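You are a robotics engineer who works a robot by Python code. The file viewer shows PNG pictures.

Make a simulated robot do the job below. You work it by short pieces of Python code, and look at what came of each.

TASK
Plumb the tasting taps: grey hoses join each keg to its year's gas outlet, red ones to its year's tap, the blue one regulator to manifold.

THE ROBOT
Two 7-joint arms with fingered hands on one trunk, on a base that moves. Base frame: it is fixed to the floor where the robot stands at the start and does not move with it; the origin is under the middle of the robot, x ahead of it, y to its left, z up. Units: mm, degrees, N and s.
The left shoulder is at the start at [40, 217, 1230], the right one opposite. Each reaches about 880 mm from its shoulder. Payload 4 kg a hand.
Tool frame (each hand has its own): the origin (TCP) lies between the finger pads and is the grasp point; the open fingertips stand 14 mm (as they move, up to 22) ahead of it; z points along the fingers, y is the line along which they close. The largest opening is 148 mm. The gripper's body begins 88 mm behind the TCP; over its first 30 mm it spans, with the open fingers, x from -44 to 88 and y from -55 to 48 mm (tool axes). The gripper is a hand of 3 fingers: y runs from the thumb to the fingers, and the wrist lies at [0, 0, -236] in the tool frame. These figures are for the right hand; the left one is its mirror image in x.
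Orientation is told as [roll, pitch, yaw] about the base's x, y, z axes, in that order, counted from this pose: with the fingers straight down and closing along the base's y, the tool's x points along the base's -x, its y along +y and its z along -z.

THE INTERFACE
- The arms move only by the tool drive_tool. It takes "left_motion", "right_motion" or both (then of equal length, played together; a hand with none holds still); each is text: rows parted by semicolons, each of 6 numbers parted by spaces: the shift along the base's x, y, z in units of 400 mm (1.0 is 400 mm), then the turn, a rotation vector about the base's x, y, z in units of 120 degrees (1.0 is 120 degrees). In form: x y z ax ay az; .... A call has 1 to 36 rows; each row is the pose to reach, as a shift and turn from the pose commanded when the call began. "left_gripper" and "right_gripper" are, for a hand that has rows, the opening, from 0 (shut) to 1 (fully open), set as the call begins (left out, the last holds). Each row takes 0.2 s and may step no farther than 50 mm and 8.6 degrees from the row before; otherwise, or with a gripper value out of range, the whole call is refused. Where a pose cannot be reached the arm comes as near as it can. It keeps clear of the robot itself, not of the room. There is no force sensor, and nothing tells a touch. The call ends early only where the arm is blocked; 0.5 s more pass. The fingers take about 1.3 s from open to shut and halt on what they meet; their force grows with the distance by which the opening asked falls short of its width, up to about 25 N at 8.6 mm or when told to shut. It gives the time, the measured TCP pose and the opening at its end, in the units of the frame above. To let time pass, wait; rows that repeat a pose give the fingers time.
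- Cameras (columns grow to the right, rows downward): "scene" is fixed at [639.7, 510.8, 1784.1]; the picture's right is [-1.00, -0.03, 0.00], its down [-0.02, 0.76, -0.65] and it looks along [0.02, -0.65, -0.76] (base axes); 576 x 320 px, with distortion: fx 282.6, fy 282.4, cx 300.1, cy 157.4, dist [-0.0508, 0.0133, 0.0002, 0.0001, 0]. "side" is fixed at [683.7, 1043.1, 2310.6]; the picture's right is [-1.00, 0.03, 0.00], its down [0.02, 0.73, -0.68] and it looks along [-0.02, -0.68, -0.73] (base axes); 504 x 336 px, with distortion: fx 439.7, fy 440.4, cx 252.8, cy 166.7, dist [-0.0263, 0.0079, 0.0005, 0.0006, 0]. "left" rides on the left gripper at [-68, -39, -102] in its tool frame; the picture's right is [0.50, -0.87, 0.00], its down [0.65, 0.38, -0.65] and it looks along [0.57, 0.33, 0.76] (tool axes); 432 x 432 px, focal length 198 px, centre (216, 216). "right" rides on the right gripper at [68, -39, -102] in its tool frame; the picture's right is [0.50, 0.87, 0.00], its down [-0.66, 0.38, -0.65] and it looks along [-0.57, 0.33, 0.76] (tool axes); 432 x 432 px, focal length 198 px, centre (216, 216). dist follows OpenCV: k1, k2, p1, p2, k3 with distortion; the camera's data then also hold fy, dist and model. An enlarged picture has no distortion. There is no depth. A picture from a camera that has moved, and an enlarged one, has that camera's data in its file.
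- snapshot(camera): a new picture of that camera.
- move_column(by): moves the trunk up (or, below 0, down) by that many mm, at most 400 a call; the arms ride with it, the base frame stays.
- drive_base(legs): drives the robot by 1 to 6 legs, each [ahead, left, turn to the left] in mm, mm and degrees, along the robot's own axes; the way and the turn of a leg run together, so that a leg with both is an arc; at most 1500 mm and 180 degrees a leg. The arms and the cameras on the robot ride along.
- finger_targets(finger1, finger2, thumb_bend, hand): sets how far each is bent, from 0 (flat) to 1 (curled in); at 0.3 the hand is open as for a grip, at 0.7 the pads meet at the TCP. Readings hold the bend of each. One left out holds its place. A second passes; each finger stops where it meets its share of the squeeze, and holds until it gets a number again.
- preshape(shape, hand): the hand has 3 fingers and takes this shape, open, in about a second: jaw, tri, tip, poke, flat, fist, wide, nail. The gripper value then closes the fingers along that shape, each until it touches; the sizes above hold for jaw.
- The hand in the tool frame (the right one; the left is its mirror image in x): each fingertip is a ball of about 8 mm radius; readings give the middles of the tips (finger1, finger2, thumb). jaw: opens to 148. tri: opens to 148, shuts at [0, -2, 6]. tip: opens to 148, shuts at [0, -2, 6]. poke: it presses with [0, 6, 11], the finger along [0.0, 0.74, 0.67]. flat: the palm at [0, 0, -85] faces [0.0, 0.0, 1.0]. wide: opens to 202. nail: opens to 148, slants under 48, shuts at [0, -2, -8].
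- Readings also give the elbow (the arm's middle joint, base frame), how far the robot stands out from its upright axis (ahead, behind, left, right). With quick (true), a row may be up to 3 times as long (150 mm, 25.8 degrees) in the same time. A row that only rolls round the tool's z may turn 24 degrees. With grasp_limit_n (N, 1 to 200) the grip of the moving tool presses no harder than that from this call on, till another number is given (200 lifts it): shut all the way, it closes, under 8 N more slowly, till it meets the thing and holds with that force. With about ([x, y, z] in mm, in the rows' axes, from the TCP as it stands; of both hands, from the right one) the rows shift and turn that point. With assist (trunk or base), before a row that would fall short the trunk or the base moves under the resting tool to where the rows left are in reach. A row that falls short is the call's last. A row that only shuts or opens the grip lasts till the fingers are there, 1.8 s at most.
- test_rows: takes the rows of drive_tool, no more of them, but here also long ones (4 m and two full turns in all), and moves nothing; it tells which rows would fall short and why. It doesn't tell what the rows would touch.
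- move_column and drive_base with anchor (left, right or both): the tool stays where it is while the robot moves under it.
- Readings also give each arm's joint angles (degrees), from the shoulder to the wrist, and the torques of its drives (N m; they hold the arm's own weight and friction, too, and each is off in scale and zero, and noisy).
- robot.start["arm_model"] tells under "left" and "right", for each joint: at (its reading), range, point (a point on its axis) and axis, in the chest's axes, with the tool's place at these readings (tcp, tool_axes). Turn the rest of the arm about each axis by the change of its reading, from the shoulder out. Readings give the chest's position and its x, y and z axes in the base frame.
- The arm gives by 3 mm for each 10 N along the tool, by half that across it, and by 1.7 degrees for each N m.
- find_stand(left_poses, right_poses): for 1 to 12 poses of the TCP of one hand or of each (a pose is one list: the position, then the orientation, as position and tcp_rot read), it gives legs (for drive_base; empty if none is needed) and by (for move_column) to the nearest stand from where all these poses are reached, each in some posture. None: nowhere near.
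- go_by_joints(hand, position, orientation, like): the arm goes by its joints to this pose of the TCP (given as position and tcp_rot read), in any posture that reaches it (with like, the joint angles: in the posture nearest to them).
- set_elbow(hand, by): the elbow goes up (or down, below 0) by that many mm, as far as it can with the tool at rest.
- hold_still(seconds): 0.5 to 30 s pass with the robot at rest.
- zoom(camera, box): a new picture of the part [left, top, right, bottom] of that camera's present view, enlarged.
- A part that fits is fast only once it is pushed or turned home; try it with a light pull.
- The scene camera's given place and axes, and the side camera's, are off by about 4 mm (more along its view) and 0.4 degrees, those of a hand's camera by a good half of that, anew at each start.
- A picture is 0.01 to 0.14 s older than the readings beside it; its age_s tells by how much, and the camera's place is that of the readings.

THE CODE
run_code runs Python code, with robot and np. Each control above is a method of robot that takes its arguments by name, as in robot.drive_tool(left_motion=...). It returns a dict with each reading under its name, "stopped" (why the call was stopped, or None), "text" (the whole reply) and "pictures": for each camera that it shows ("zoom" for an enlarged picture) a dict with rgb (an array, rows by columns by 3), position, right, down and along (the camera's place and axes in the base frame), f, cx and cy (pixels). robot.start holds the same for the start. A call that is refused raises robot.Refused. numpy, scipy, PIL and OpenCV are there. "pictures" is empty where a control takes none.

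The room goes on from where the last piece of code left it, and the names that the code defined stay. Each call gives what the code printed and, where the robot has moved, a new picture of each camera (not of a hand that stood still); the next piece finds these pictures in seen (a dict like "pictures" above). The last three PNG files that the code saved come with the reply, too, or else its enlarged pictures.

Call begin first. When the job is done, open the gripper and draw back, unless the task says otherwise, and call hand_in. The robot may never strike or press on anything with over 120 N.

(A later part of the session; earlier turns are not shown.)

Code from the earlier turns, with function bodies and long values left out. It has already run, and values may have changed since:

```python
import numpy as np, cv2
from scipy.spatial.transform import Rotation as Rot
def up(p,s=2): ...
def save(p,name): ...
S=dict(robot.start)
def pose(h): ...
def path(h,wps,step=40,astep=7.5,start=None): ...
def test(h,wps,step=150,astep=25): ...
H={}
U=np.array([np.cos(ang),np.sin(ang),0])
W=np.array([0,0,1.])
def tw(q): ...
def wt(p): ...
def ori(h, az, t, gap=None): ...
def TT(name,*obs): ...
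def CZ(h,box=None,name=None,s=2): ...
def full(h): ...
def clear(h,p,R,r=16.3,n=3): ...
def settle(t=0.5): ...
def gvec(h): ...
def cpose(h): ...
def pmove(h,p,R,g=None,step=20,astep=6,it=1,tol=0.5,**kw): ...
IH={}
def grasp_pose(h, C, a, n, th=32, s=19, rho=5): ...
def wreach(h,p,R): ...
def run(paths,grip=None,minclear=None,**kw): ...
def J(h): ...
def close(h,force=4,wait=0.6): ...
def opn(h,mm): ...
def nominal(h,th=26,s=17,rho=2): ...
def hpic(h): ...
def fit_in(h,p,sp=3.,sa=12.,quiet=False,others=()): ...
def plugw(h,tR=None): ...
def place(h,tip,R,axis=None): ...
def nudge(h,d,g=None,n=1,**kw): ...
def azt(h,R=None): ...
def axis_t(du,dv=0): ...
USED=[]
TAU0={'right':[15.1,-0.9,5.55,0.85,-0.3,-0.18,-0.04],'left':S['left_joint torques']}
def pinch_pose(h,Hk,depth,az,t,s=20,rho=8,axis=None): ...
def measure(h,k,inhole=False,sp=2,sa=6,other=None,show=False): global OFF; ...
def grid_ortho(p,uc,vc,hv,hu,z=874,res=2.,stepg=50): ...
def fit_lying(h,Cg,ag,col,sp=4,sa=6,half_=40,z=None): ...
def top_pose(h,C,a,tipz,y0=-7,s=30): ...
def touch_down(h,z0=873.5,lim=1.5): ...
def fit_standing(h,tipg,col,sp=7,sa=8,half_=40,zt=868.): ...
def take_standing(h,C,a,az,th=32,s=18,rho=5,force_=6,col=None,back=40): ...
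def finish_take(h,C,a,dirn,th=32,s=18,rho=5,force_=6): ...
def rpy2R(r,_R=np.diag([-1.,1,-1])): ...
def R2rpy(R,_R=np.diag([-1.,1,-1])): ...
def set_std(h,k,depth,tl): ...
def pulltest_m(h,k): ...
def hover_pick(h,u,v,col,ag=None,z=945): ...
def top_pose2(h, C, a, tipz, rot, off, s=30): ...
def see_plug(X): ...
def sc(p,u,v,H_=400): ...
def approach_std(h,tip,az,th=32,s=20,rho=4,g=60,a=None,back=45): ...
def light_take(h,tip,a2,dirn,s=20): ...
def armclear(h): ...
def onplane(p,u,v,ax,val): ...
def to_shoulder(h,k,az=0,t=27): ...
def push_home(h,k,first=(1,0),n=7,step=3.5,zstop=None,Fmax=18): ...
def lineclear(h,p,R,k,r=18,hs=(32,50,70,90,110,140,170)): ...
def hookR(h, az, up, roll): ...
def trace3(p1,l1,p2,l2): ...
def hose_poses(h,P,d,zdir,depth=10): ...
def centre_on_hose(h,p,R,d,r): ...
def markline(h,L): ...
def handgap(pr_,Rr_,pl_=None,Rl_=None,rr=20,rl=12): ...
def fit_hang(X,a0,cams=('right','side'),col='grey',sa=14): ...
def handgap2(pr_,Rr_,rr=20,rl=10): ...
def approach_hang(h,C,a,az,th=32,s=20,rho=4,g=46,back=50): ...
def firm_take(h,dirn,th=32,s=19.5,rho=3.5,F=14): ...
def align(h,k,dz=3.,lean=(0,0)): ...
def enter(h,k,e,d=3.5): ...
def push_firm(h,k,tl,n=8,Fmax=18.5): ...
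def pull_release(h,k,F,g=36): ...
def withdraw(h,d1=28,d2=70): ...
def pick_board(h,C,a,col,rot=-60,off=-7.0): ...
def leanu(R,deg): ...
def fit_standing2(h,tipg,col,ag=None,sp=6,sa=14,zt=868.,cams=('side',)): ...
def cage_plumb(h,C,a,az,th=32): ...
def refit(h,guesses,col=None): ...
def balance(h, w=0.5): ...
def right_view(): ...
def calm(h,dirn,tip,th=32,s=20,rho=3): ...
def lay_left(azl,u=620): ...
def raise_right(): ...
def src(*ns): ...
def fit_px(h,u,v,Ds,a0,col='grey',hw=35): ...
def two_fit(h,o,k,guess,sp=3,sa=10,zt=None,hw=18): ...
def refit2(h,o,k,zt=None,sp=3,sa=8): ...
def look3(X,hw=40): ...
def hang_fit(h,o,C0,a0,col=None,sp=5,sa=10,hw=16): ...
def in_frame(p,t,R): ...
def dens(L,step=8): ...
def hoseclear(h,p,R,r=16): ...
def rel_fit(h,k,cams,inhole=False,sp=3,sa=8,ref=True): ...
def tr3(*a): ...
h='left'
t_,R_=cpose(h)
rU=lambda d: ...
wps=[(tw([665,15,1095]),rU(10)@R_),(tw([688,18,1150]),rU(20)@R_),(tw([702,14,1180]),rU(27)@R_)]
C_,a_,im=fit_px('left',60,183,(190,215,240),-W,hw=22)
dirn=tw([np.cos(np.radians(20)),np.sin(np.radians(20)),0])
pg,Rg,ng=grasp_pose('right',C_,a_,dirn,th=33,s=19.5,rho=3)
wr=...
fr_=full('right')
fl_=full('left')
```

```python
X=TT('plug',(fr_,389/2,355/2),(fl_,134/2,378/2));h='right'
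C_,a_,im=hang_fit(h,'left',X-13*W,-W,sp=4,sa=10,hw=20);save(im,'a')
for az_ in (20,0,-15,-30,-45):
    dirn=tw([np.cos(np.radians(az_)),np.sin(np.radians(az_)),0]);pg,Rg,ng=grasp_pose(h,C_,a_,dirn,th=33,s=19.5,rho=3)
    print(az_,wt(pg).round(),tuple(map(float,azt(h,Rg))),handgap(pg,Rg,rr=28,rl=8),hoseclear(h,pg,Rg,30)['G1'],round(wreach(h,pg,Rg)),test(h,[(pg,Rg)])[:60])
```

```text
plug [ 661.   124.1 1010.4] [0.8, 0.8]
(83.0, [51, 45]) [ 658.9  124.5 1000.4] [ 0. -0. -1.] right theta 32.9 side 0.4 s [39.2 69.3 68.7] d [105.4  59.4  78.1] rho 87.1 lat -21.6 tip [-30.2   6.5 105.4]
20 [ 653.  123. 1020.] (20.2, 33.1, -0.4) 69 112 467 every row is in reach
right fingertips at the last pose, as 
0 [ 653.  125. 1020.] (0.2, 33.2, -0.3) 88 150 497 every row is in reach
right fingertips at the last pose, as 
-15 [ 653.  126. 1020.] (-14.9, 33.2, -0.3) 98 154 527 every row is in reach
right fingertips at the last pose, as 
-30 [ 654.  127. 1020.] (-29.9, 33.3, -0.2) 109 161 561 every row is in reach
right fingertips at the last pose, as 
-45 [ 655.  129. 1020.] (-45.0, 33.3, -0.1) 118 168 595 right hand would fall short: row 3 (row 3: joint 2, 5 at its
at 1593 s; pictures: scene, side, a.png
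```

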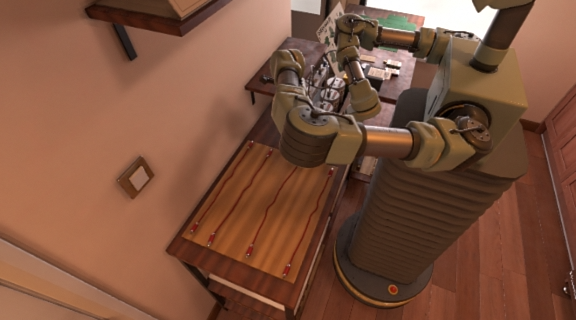

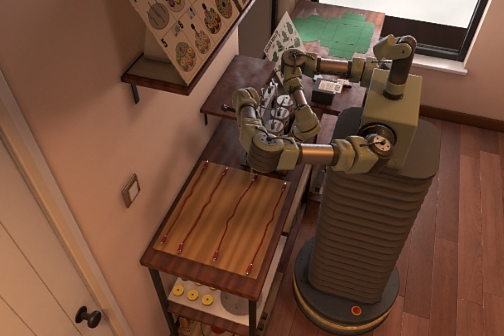

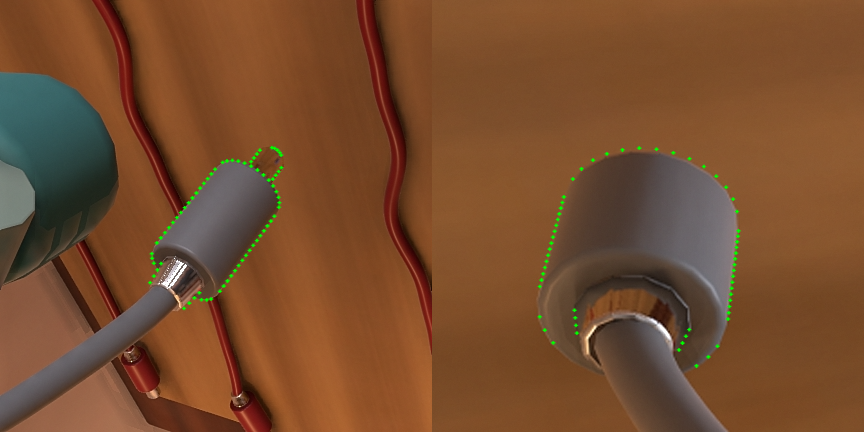

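```python
def centre_open(h,dirn,th=33,s=19.5,rho=3,g=27,w=0.8):
    tip,a=plugw(h,cpose(h));C=tip-12*a
    pg,_,ng=grasp_pose(h,C,a,dirn,th=th,s=s,rho=rho);t,R=cpose(h);nudge(h,pg-t,n=max(1,int(np.linalg.norm(pg-t)/5)));nudge(h,[0,0,0],g=g/148,grasp_limit_n=6);settle(w)
    t,R=cpose(h);IH[h]=(R.T@(C-t),R.T@a);return fit_in(h,hpic(h),3,8)
def shut_on(h,s=20,rho=2.7,F=14):
    Ct,at=IH[h];g=gvec(h);m=np.cross([0,0,1],g);X=Ct+(6-Ct[2])/at[2]*at;t=np.array(S[h+'_fingertips']);s0=np.mean([-(x-Ct)@at for x in t[1:]])
    R=pose(h)[1];d=R@(g*(X@g-rho)+m*(X@m));a=R@at;d=d-(d@a)*a;d=d+a*np.clip(s0-1.2-s,-2,2)*0.7;print('corr',wt(d).round(1))
    nudge(h,d);close(h,6,0.5);IH[h]=nominal(h,23,17,2);im1=fit_in(h,hpic(h),3,12)
    Ct,at=IH[h];X=Ct+(6-Ct[2])/at[2]*at
    if F and X@g<5.5:close(h,F,0);im1=np.hstack([im1,fit_in(h,hpic(h),2,8)])
    return im1
dirn,im0=approach_hang(h,C_,a_,-20,th=33,s=19.5,rho=3,g=46,back=35);im1=centre_open(h,dirn);save(np.hstack([im0,im1]),'a')
```

```text
Traceback (most recent call last):
  File "code359", line 13, in <module>
    dirn,im0=approach_hang(h,C_,a_,-20,th=33,s=19.5,rho=3,g=46,back=35);im1=centre_open(h,dirn);save(np.hstack([im0,im1]),'a')
             ~~~~~~~~~~~~~^^^^^^^^^^^^^^^^^^^^^^^^^^^^^^^^^^^^^^^^^^^^^
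  File "code183", line 5, in approach_hang
    run({h:path(h,[(pg-(back+25)*ng-a*10,Rg),(pg-back*ng-a*5,Rg)],22,6)},grip={h:g/148})
    ~~~^^^^^^^^^^^^^^^^^^^^^^^^^^^^^^^^^^^^^^^^^^^^^^^^^^^^^^^^^^^^^^^^^^^^^^^^^^^^^^^^^
  File "code49", line 9, in run
    return _run0(paths,grip,**kw)
  File "code47", line 14, in run
    if r['stopped'] or msg: raise Short(str(r['stopped'])+' '+' '.join(msg)+' '+str({h:(wt(pose(h)[0]).round(),S[h+'_joint angles']) for h in paths}))
                            ^^^^^^^^^^^^^^^^^^^^^^^^^^^^^^^^^^^^^^^^^^^^^^^^^^^^^^^^^^^^^^^^^^^^^^^^^^^^^^^^^^^^^^^^^^^^^^^^^^^^^^^^^^^^^^^^^^^^^^^^^^
Short: None right hand out of reach, approached as far as the arm can: row 7 (row 7: joint 2, 5 at its end (1 is at the shoulder); short by 8.0 mm and 3.0 degrees) {'right': (array([ 597.,  140., 1034.]), [86.3, -23.6, -103.4, 89.2, -161.6, 124.3, 147.8])}
at 1596 s; pictures: scene, right, side
```

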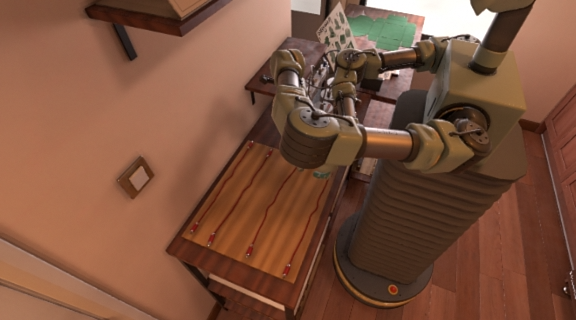

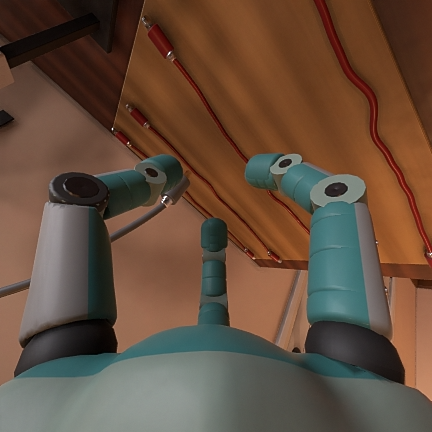

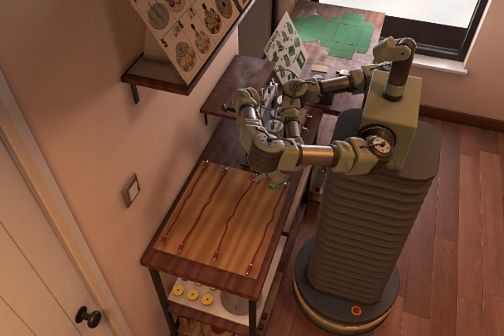

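```python
dirn=tw([np.cos(np.radians(-12)),np.sin(np.radians(-12)),0]);pg,Rg,ng=grasp_pose(h,C_,a_,dirn,th=33,s=19.5,rho=3);cpose(h)
run({h:path(h,[(pg-30*ng+3*W,Rg),(pg-7*ng,Rg)],10,4)});settle(0.5)
t_,R_=cpose(h);IH[h]=(R_.T@(C_-t_),R_.T@a_);im0=fit_in(h,hpic(h),4,10);im1=centre_open(h,dirn);save(np.hstack([im0,im1]),'a');print(J(h))
```

```text
(43.5, [63]) right theta 34.9 side 0.6 s [-3.3 23.4 23.7] d [34.9 26.6 27.1] rho 11.2 lat 0.2 tip [ 7.   3.4 33.2]
(39.1, [50]) right theta 35.4 side 1.6 s [ 3.2 22.  20.5] d [19.4 19.2 18.2] rho 2.8 lat 0.1 tip [12.5  6.2 29.4]
[86, -19, -106, 85, -158, 113, 144]
at 1604 s; pictures: scene, right, side, a.png
```

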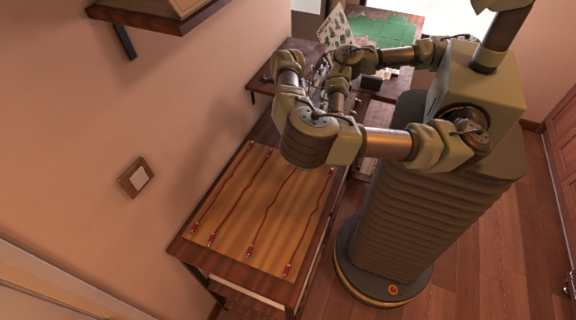

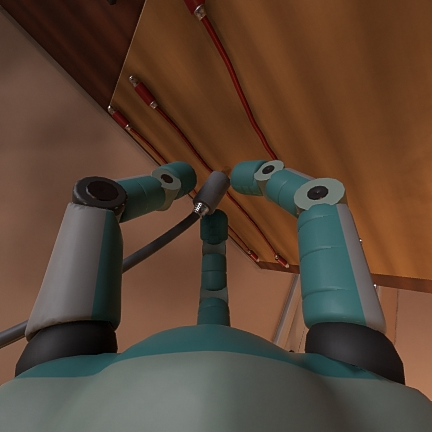

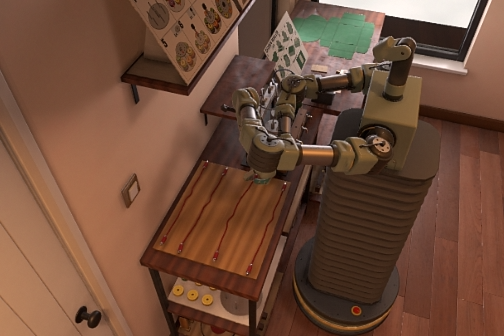

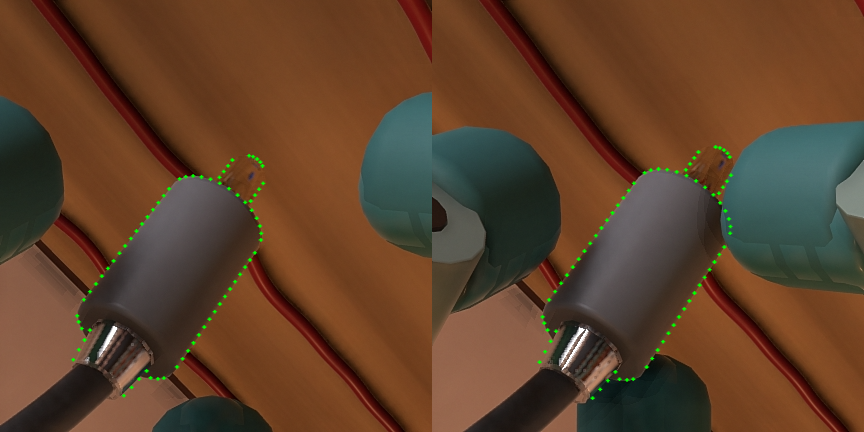

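```python
k='K3g'
for az_ in (-10,0,10,20,30):
    pp_,Rp=pinch_pose(h,H[k],12,az_,18,s=19,rho=2);print(az_,hoseclear(h,pp_,Rp,15),clear(h,pp_,Rp,15,2),round(wreach(h,pp_,Rp)))
WR=[(tw([650,70,1100]),ori(h,0,27)),(tw([650,-10,1215]),ori(h,5,20)),(tw([660,-150,1245]),ori(h,10,18)),(tw([655,-300,1240]),ori(h,12,18)),(tw([645,-355,1200]),ori(h,12,18)),(tw([645,-362,1120]),ori(h,12,18))]
print(test(h,WR),[min(hoseclear(h,p,R,15).values()) for p,R in WR],[round(np.linalg.norm(p-H['M0']-W*38)) for p,R in WR])
```

```text
-10 {'G1': 61, 'G2': 41, 'G3': 43, 'B': 51} [('keg3', 5.3), ('keg2', 20.7)] 371
0 {'G1': 66, 'G2': 46, 'G3': 41, 'B': 37} [('keg3', 5.3), ('keg2', 19.8)] 373
10 {'G1': 72, 'G2': 51, 'G3': 39, 'B': 21} [('keg3', 5.3), ('keg2', 19.2)] 378
20 {'G1': 79, 'G2': 48, 'G3': 38, 'B': 7} [('keg3', 5.3), ('keg2', 19.0)] 386
30 {'G1': 85, 'G2': 41, 'G3': 40, 'B': -5} [('keg3', 5.3), ('keg2', 19.1)] 395
every row is in reach
right fingertips at the last pose, as now bent (base frame): [[464.0, -561.0, 1108.0], [496.0, -546.0, 1118.0], [491.0, -583.0, 1118.0]] [120, 110, 65, 53, 57, 40] [197, 193, 196, 272, 298, 280]
at 1605 s; pictures: scene, side
```

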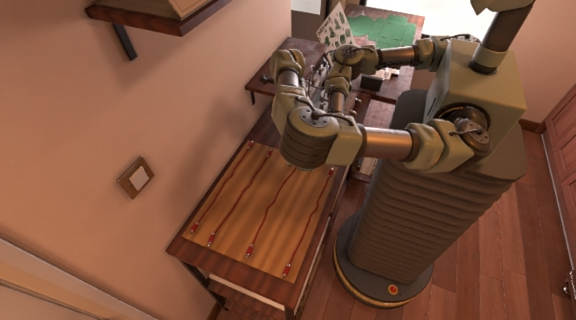

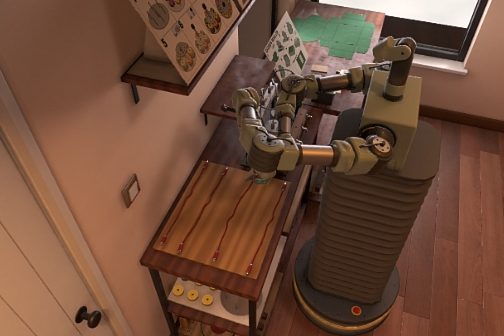

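```python
im0=fit_in(h,hpic(h),2,6);im=shut_on(h,s=19.3);save(im,'a')
Ct,at=IH[h];rho_=(Ct+(6-Ct[2])/at[2]*at)@gvec(h)
if rho_<5.5:
    opn('left',70);t_,R_=cpose('left')
    wl=[(t_-45*R_[:,2]+tw([5,0,0]),None),(tw([715,110,1300]),None),(tw([690,290,1260]),ori('left',-90,20))]
    print([handgap(*pose(h),p,R_,16,40) for p,_ in wl],[clear('left',p,R_,40,1) for p,_ in wl])
    run({'left':path('left',wl,25,6)})
save(up(full('right')),'b')
```

```text
(38.3, [53]) right theta 33.5 side 2.0 s [ 3.9 22.1 20.2] d [20.8 19.2 17.8] rho 3.9 lat 0.3 tip [11.4  5.  30.5]
corr [ 0.9 -0.6 -0.5]
gap 13.0 [[12.0, 6.4, 4.9], [-12.7, 7.8, 6.0], [0.1, -14.0, 6.1]]
(27.6, [28]) right theta 26.9 side 1.4 s [10.7 19.4 18.6] d [15.  11.9 14.7] rho 2.5 lat -1.9 tip [ 8.7  6.4 31.9]
gap 13.3 [[11.0, 5.6, 5.2], [-13.3, 8.1, 5.2], [-0.8, -12.5, 5.1]]
(27.9, [23]) right theta 25.4 side 1.8 s [11.2 20.1 19.2] d [13.9 12.1 13.2] rho 2.4 lat -2.2 tip [ 8.   6.1 32. ]
[100, 113, 126] [[('upshelf', 95.3)], [('upshelf', 27.8)], [('upshelf', 77.3)]]
at 1613 s; pictures: scene, right, left, side, a.png, b.png
```

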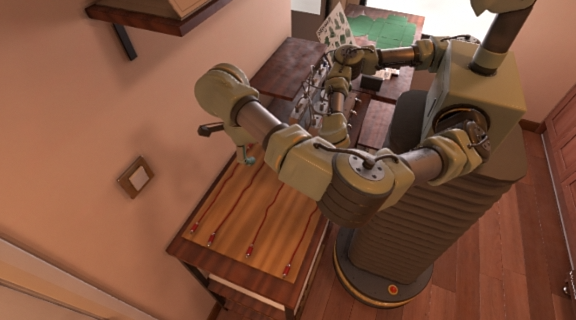

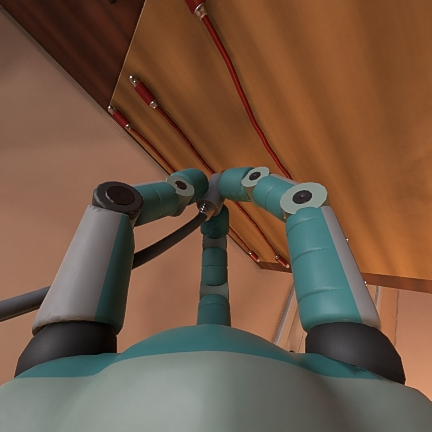

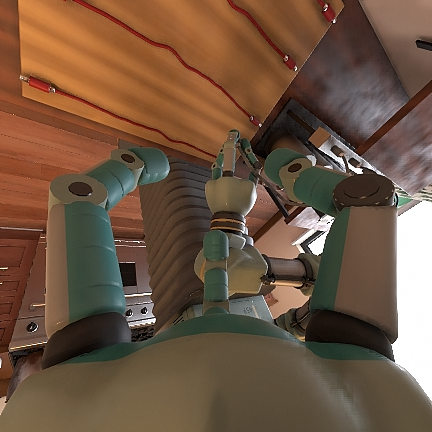

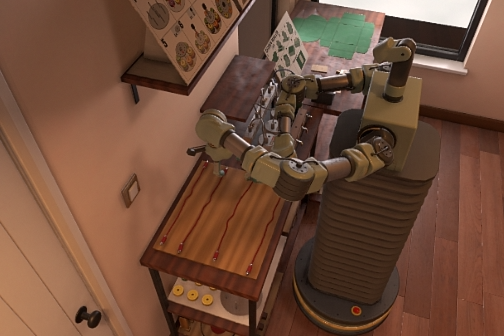

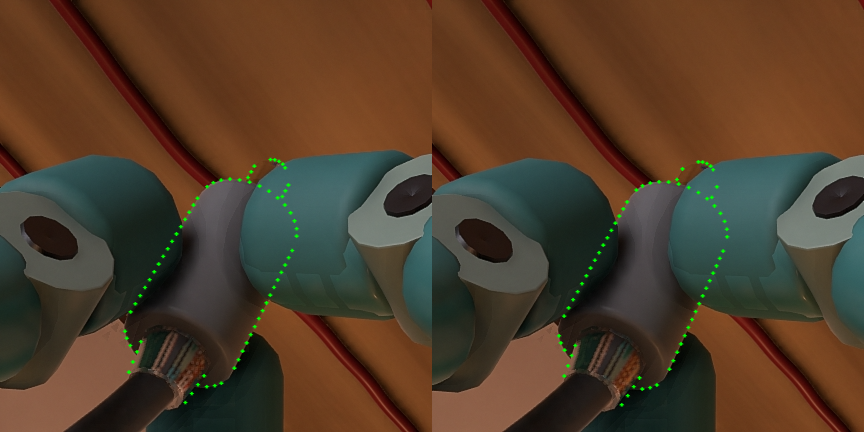

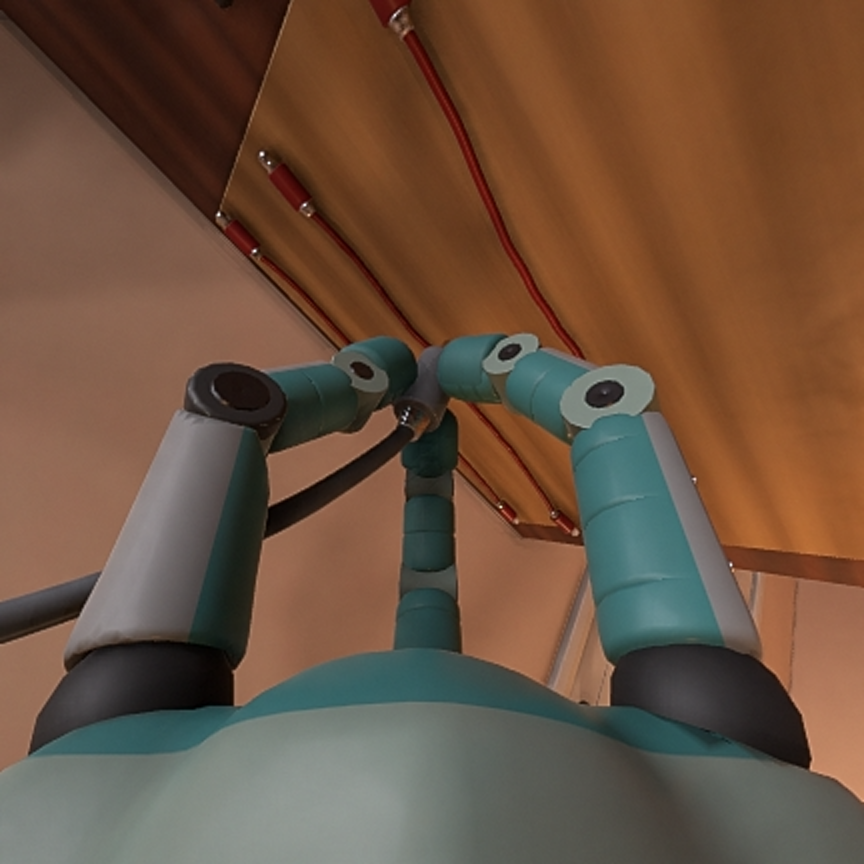

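```python
WR=[(tw([640,70,1100]),ori(h,-5,27)),(tw([630,-10,1205]),ori(h,0,20)),(tw([635,-130,1245]),ori(h,5,18)),(tw([650,-280,1245]),ori(h,10,18))]
run({h:path(h,WR,25,6)});im=fit_in(h,hpic(h),3,8);save(im,'a');save(up(full('right')),'b');save(up(CZ('scene',[270,25,380,135],None,s=1)),'c')
```

```text
(23.3, [18]) right theta 22.4 side 1.7 s [11.7 19.6 18.9] d [14.1 11.3 13.2] rho 2.3 lat -2.1 tip [ 6.8  5.3 32.5]
at 1619 s; pictures: scene, right, side, a.png, b.png, c.png
```

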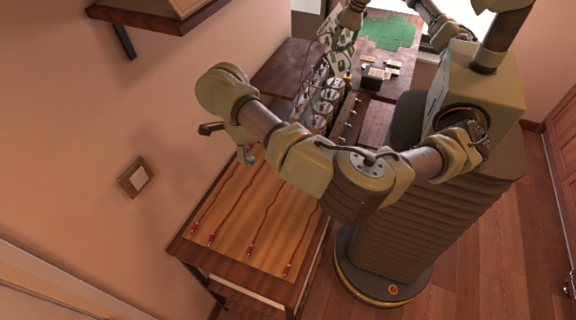

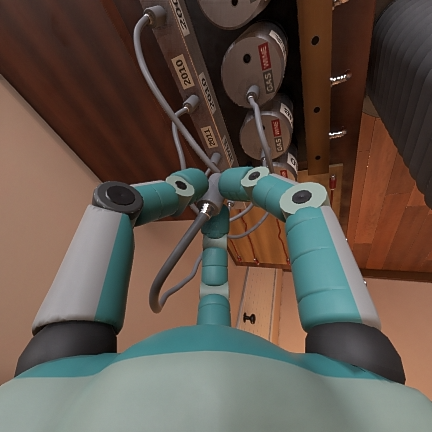

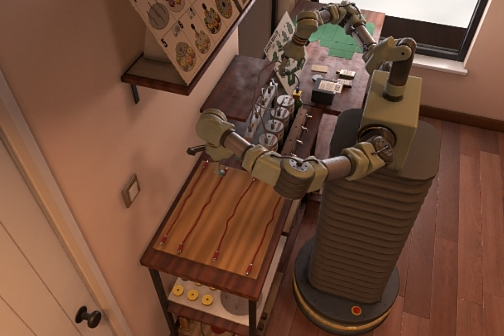

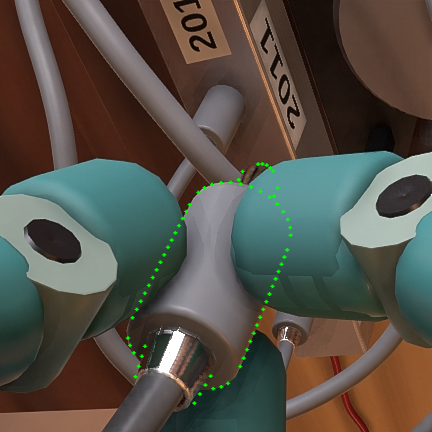

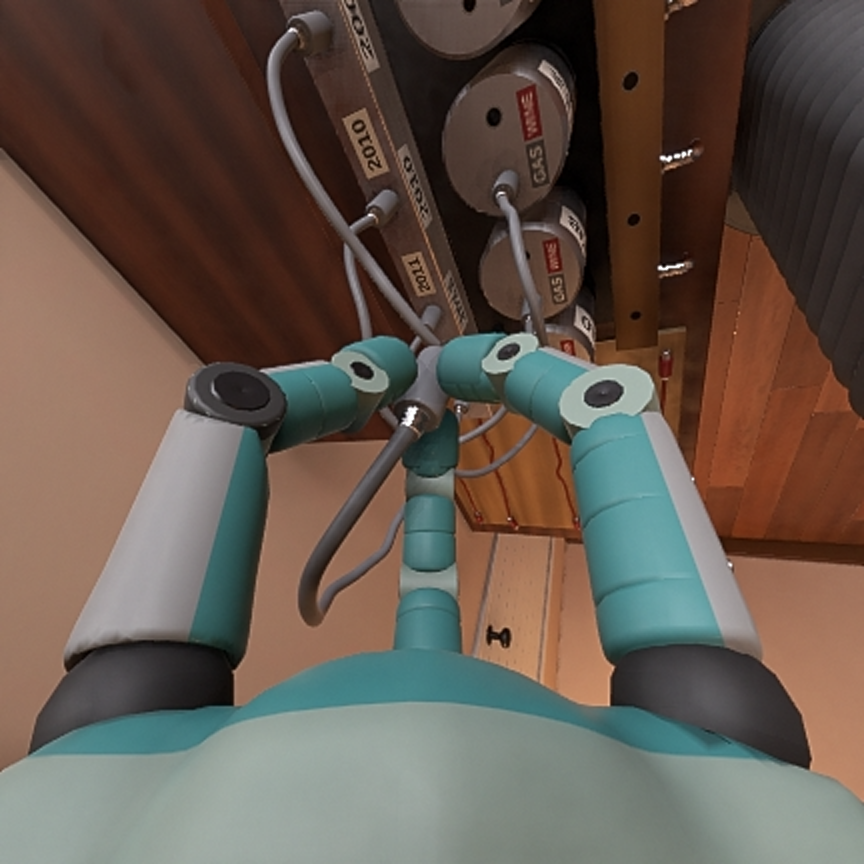

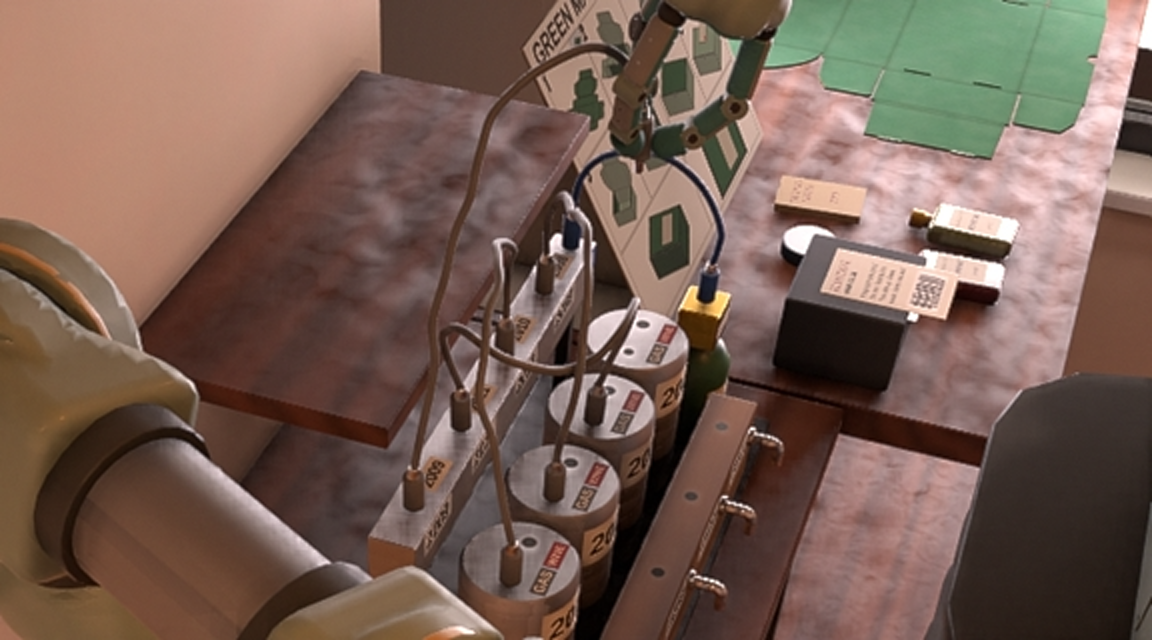

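```python
WR=[(tw([650,-345,1215]),ori(h,10,19)),(tw([650,-362,1150]),ori(h,10,20)),(tw([652,-364,1095]),ori(h,10,20))]
run({h:path(h,WR,14,6)});im=fit_in(h,hpic(h),3,8);save(im,'a');save(up(full('right')),'b');save(up(CZ('scene',[280,45,370,135],None,s=1)),'c');print(S['right_fingertips'])
```

```text
(24.7, [19]) right theta 21.4 side 1.1 s [12.6 19.1 18.7] d [15.  11.5 13. ] rho 2.3 lat -1.8 tip [ 6.4  5.2 32.4]
[[11.6, 5.6, 4.0], [-12.4, 7.5, 5.1], [-0.8, -12.5, 5.1]]
at 1623 s; pictures: scene, right, side, a.png, b.png, c.png
```

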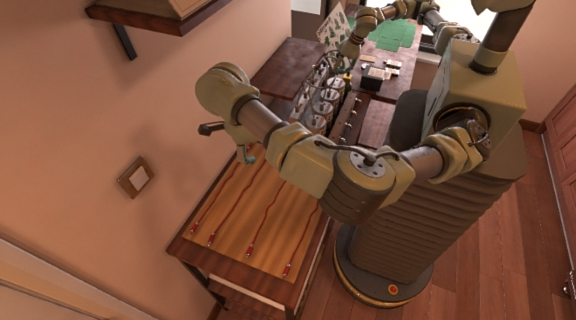

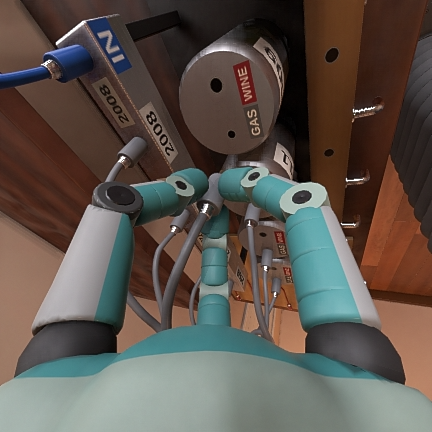

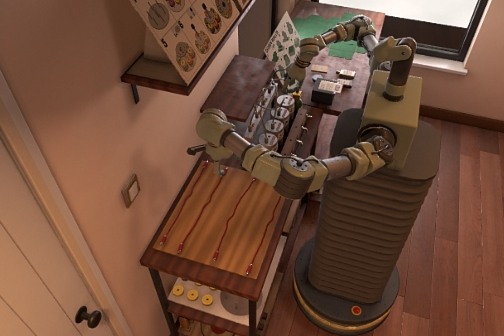

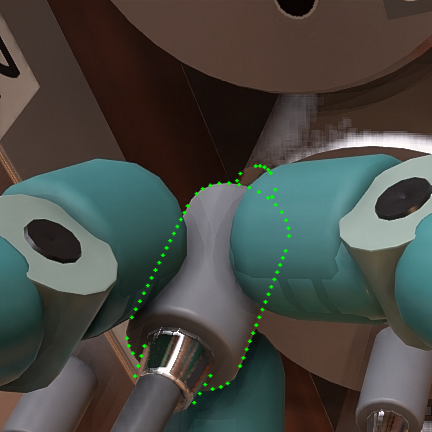

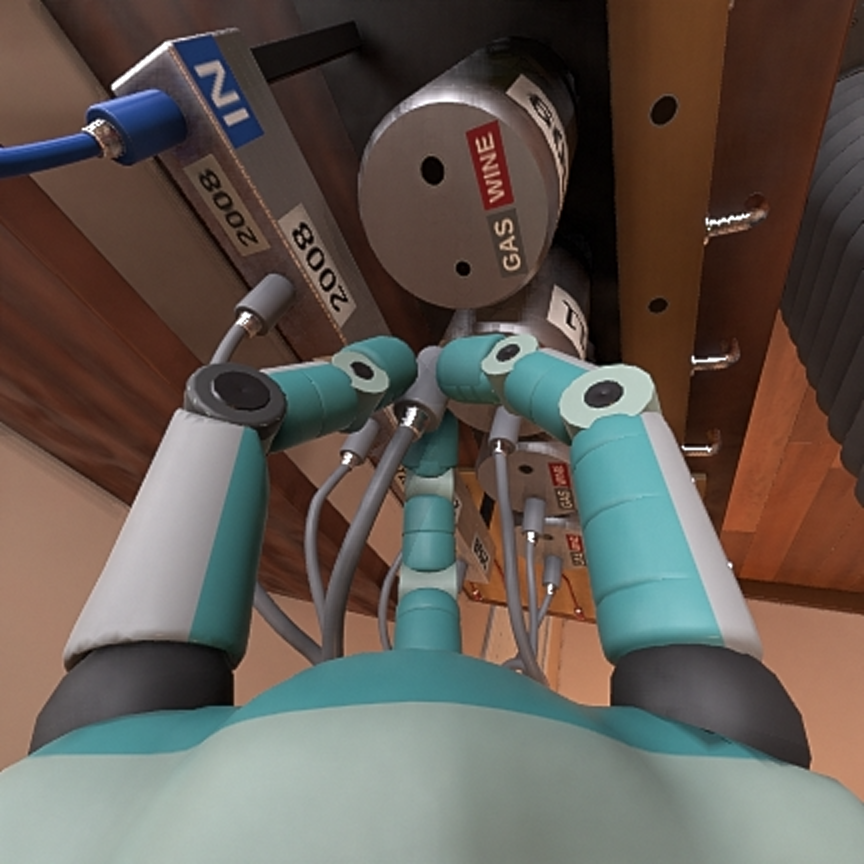

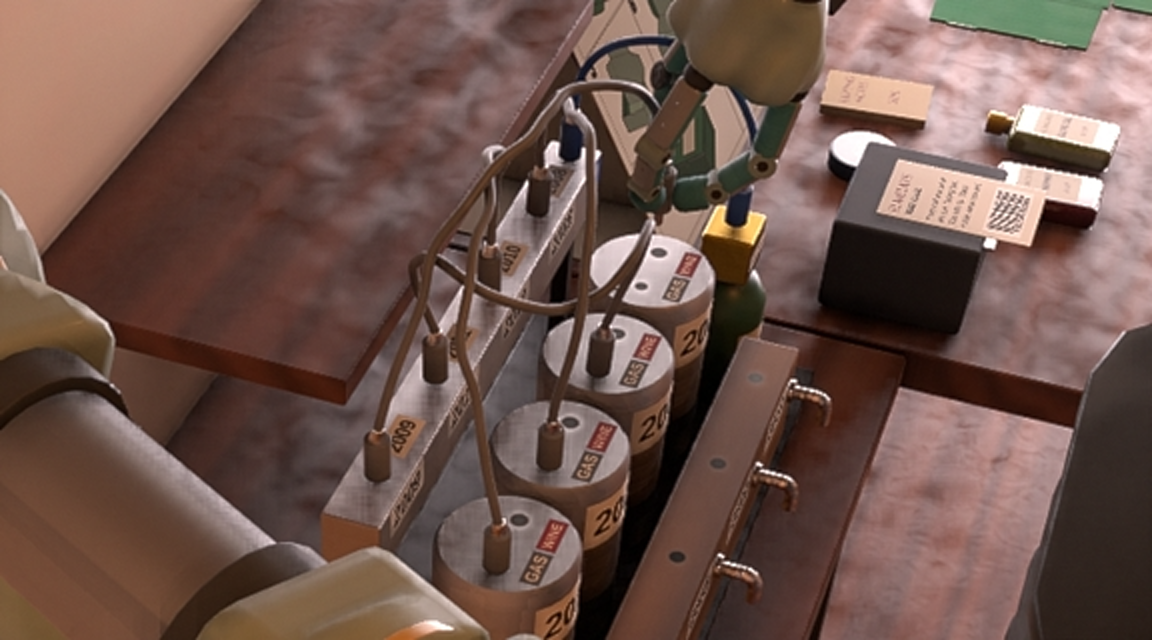

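```python
p_,R_=place(h,H[k]+W*12,ori(h,8,20),axis_t(0));pmove(h,p_,R_,step=10,astep=3,it=0)
TAU0[h]=S[h+'_joint torques'];e,tl,im1=measure(h,k);e,tl,im2=align(h,k);save(np.hstack([im1,im2]),'a')
```

```text
t 1624 (23.0, [23]) tip-hole [-0.8 -0.7 12.4] tilt [ 2.2 -0.7] off [ 0.4 -1.   0.1] 6 True tcp [ 655.3 -368.4 1055.3] F [0. 0. 0.]
right theta 19.4 side 2.2 s [13.7 19.2 18.1] d [14.1 11.9 13.2] rho 2.2 lat -2.0 tip [ 5.7  4.3 32.5]
t 1627 (22.0, [22]) tip-hole [ 2.2 -0.5  4.2] tilt [ 7.2 -1.4] off [-0.1 -0.2  0.2] 4 False tcp [ 656.8 -367.9 1045.8] F [ 0.4 -0.3 -0.3]
right theta 12.5 side 4.7 s [12.5 17.8 15.2] d [13.8 12.2 13.2] rho 1.5 lat -1.9 tip [ 3.8  1.9 32. ]
at 1628 s; pictures: scene, right, side, a.png
```

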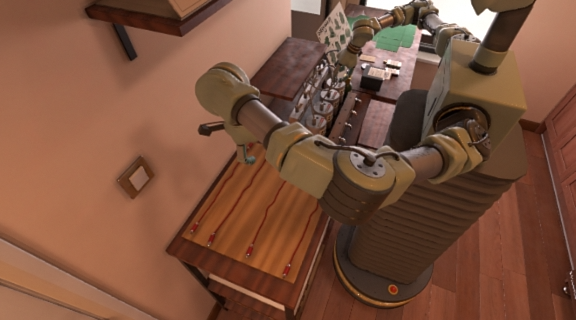

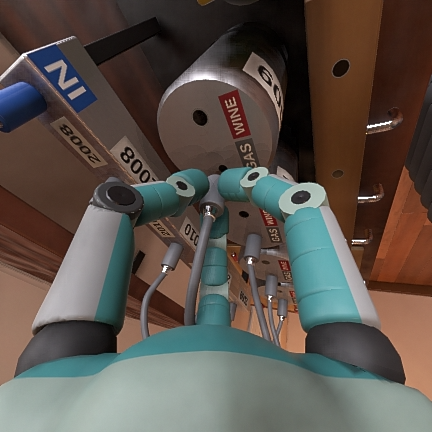

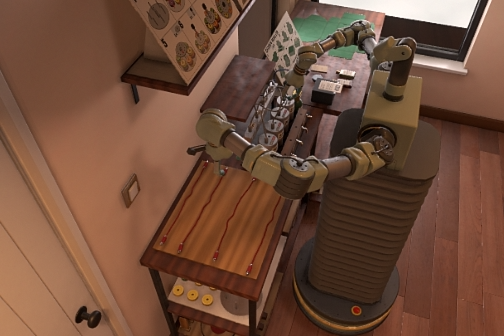

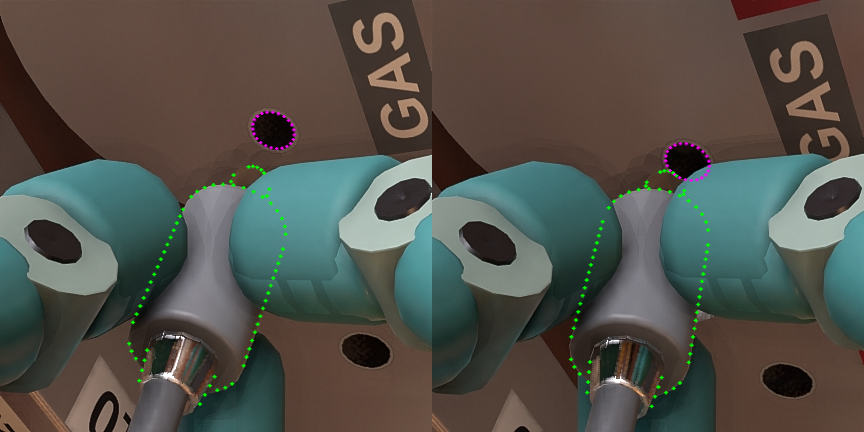

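```python
im0=fit_in(h,hpic(h),2,8)
e,tl,im1=align(h,k,dz=2.5,lean=(-1,0));ims=[im0,im1]
if abs(tl).max()<6:
    e,tl,im2=enter(h,k,e,d=4);ims.append(im2)
save(np.hstack(ims),'a');print(azt(h),hoseclear(h,*pose(h)))
```

```text
(22.5, [20]) right theta 9.4 side 5.7 s [12.7 17.1 14.2] d [13.6 12.5 13.1] rho 1.3 lat -1.8 tip [ 3.   0.8 31.6]
t 1634 (23.7, [21]) tip-hole [1.2 1.6 1.8] tilt [-1.1 -1. ] off [0.3 0.6 1.1] 4 False tcp [ 660.1 -367.2 1044.8] F [ 1.2 -0.7 -3.7]
right theta 9.6 side 6.7 s [14.5 18.3 15.3] d [13.8 10.9 13.9] rho 2.3 lat -2.9 tip [ 2.1  0.9 33.2]
t 1638 (22.8, [19]) tip-hole [-0.1 -0.  -2.5] tilt [-0.6 -0.4] off [ 0.3 -0.3  2.1] 4 False tcp [ 659.2 -368.1 1038.6] F [0.1 1.  1.2]
right theta 9.0 side 6.2 s [13.3 16.4 13.5] d [12.8 13.7 13.2] rho 1.6 lat -2.0 tip [ 2.5  0.6 31.1]
(np.float64(6.3), np.float64(8.4), np.float64(5.9)) {'G1': 59, 'G2': 31, 'G3': 48, 'B': 12}
at 1638 s; pictures: scene, right, side, a.png
```

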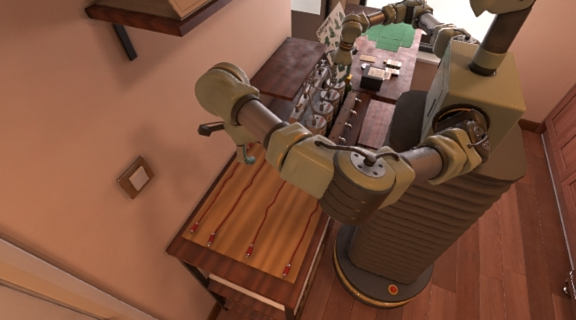

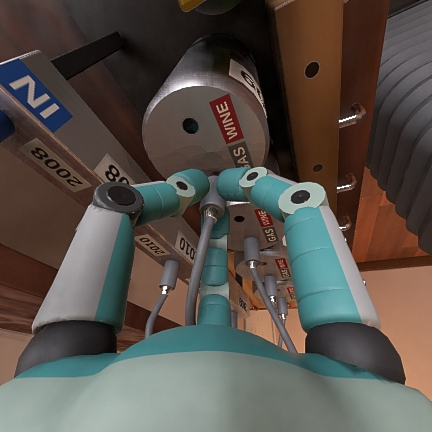

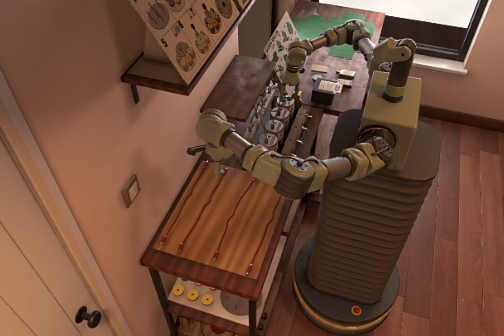

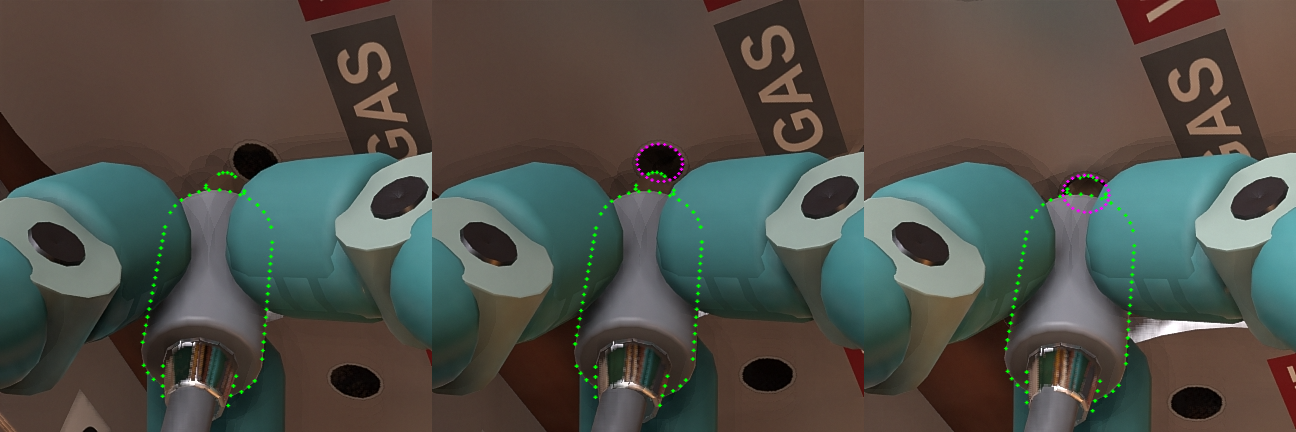

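```python
e,F_,im=push_firm(h,k,tl,n=6);save(im,'a')
```

```text
gap 12.9 [[9.4, 4.2, 3.5], [-13.3, 9.7, 5.4], [-1.3, -10.8, 5.5]]
t 1640 (20.1, [14]) tip-hole [ 0.2  0.  -5.9] tilt [ 2.4 -0.1] off [0.8 0.2 0.4] 4 False tcp [ 658.5 -368.4 1033.9] F [0.9 0.7 5.6]
right theta 6.2 side 6.3 s [12.6 14.9 13.2] d [12.6 12.4 12.8] rho 1.4 lat -2.3 tip [ 1.3  0.3 30. ]
t 1640 (20.4, [13]) tip-hole [ 0.3  0.  -6.8] tilt [ 2.4 -0. ] off [ 0.4  0.6 -0.1] 4 False tcp [ 658.6 -368.3 1032.6] F [0.7 0.7 8.6]
right theta 6.3 side 6.4 s [13.9 14.6 12.8] d [12.5 12.5 12.7] rho 1.3 lat -2.1 tip [ 1.4  0.2 29.6]
t 1641 (20.3, [15]) tip-hole [ 0.3  0.1 -7.7] tilt [2.7 0.5] off [ 0.6 -0.6  0.6] 4 False tcp [ 658.7 -368.1 1031. ] F [-0.5 -0.6 13.7]
right theta 6.0 side 5.8 s [13.3 13.8 12.2] d [12.2 12.9 12.4] rho 1.1 lat -1.8 tip [ 1.5  0.2 28.9]
t 1642 (19.4, [12]) tip-hole [  0.2   0.  -12.6] tilt [1. 0.] off [-0.2  0.6  0.3] 4 False tcp [ 658.9 -368.9 1026.8] F [ 0.3  0.9 11.8]
right theta 7.6 side 6.1 s [12.9 14.6 13. ] d [13.2 12.  13. ] rho 1.5 lat -2.6 tip [ 1.4  0.9 29.6]
t 1642 (20.1, [11]) tip-hole [  0.2   0.1 -12.5] tilt [1.2 0.3] off [-0.7  0.3 -0.1] 4 False tcp [ 658.7 -368.8 1026.6] F [-0.7 -1.  20. ]
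right theta 7.6 side 5.9 s [12.1 14.3 12.8] d [12.1 12.1 12.9] rho 1.6 lat -2.5 tip [ 1.3  0.8 29.4]
at 1642 s; pictures: scene, right, side, a.png
```

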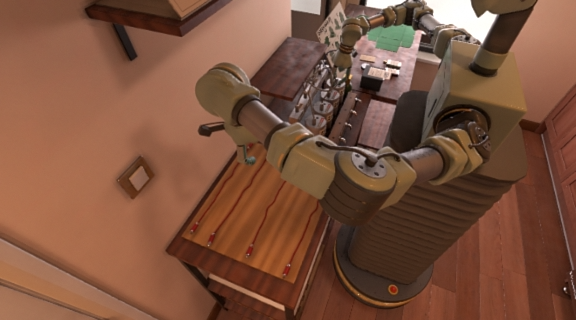

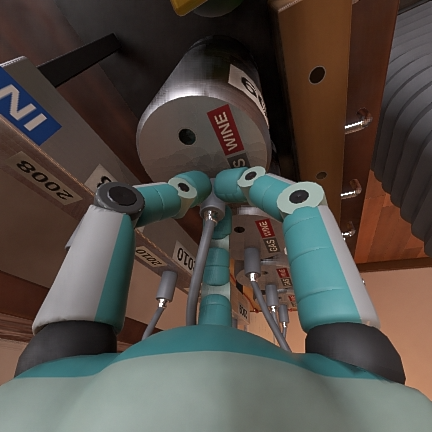

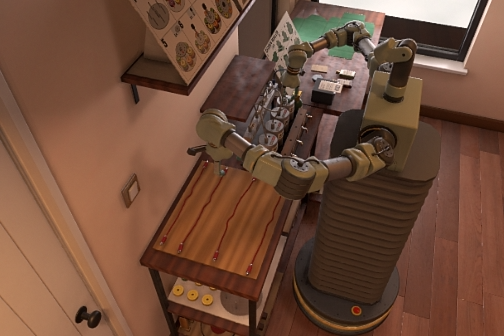

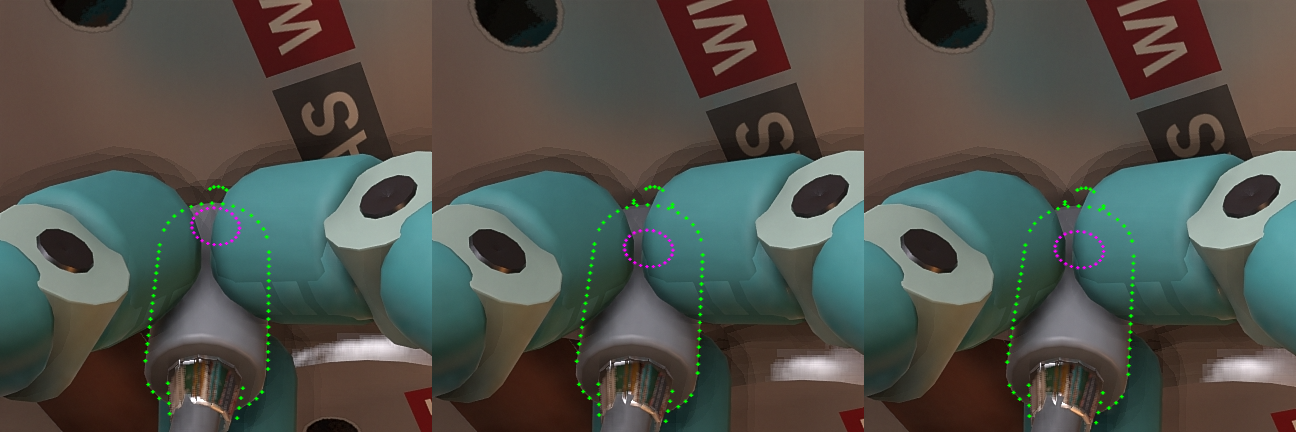

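```python
e,tl,im=pull_release(h,k,F_,g=36);USED.append(k);save(im,'a')
t_,R_=cpose(h);wps=[(t_+tw([-14,0,16]),ori(h,4,15)),(t_+tw([-40,3,45]),ori(h,0,20)),(t_+tw([-75,8,95]),ori(h,0,20))]
print([hoseclear(h,p,R,26) for p,R in wps],[round(wreach(h,p,R)) for p,R in wps])
run({h:path(h,wps,12,4)});settle(0.5);save(up(full('right')),'b');save(up(CZ('scene',[280,45,370,135],None,s=1)),'c')
```

```text
unloaded [ 2.2  2.2 -0.2]
pull 0.4 -5.2
pull 1.0 -9.6
t 1646 (36.4, [46]) tip-hole [ -0.4  -0.2 -12.2] tilt [-1.2 -1.8] off [ 0.9 -0.1  0.5] 2 False tcp [ 657.5 -369.8 1027.9] F [-0.8 -0.9  0.7]
right theta 9.6 side 7.5 s [ 7.8 17.5 11.2] d [28.8 22.8 28.2] rho 3.5 lat -3.9 tip [ 0.2  0.9 30.5]
[{'G1': 73, 'G2': 55, 'G3': 39, 'B': 42}, {'G1': 92, 'G2': 72, 'G3': 38, 'B': 42}, {'G1': 126, 'G2': 84, 'G3': 65, 'B': 75}] [373, 326, 291]
at 1649 s; pictures: scene, right, side, a.png, b.png, c.png
```

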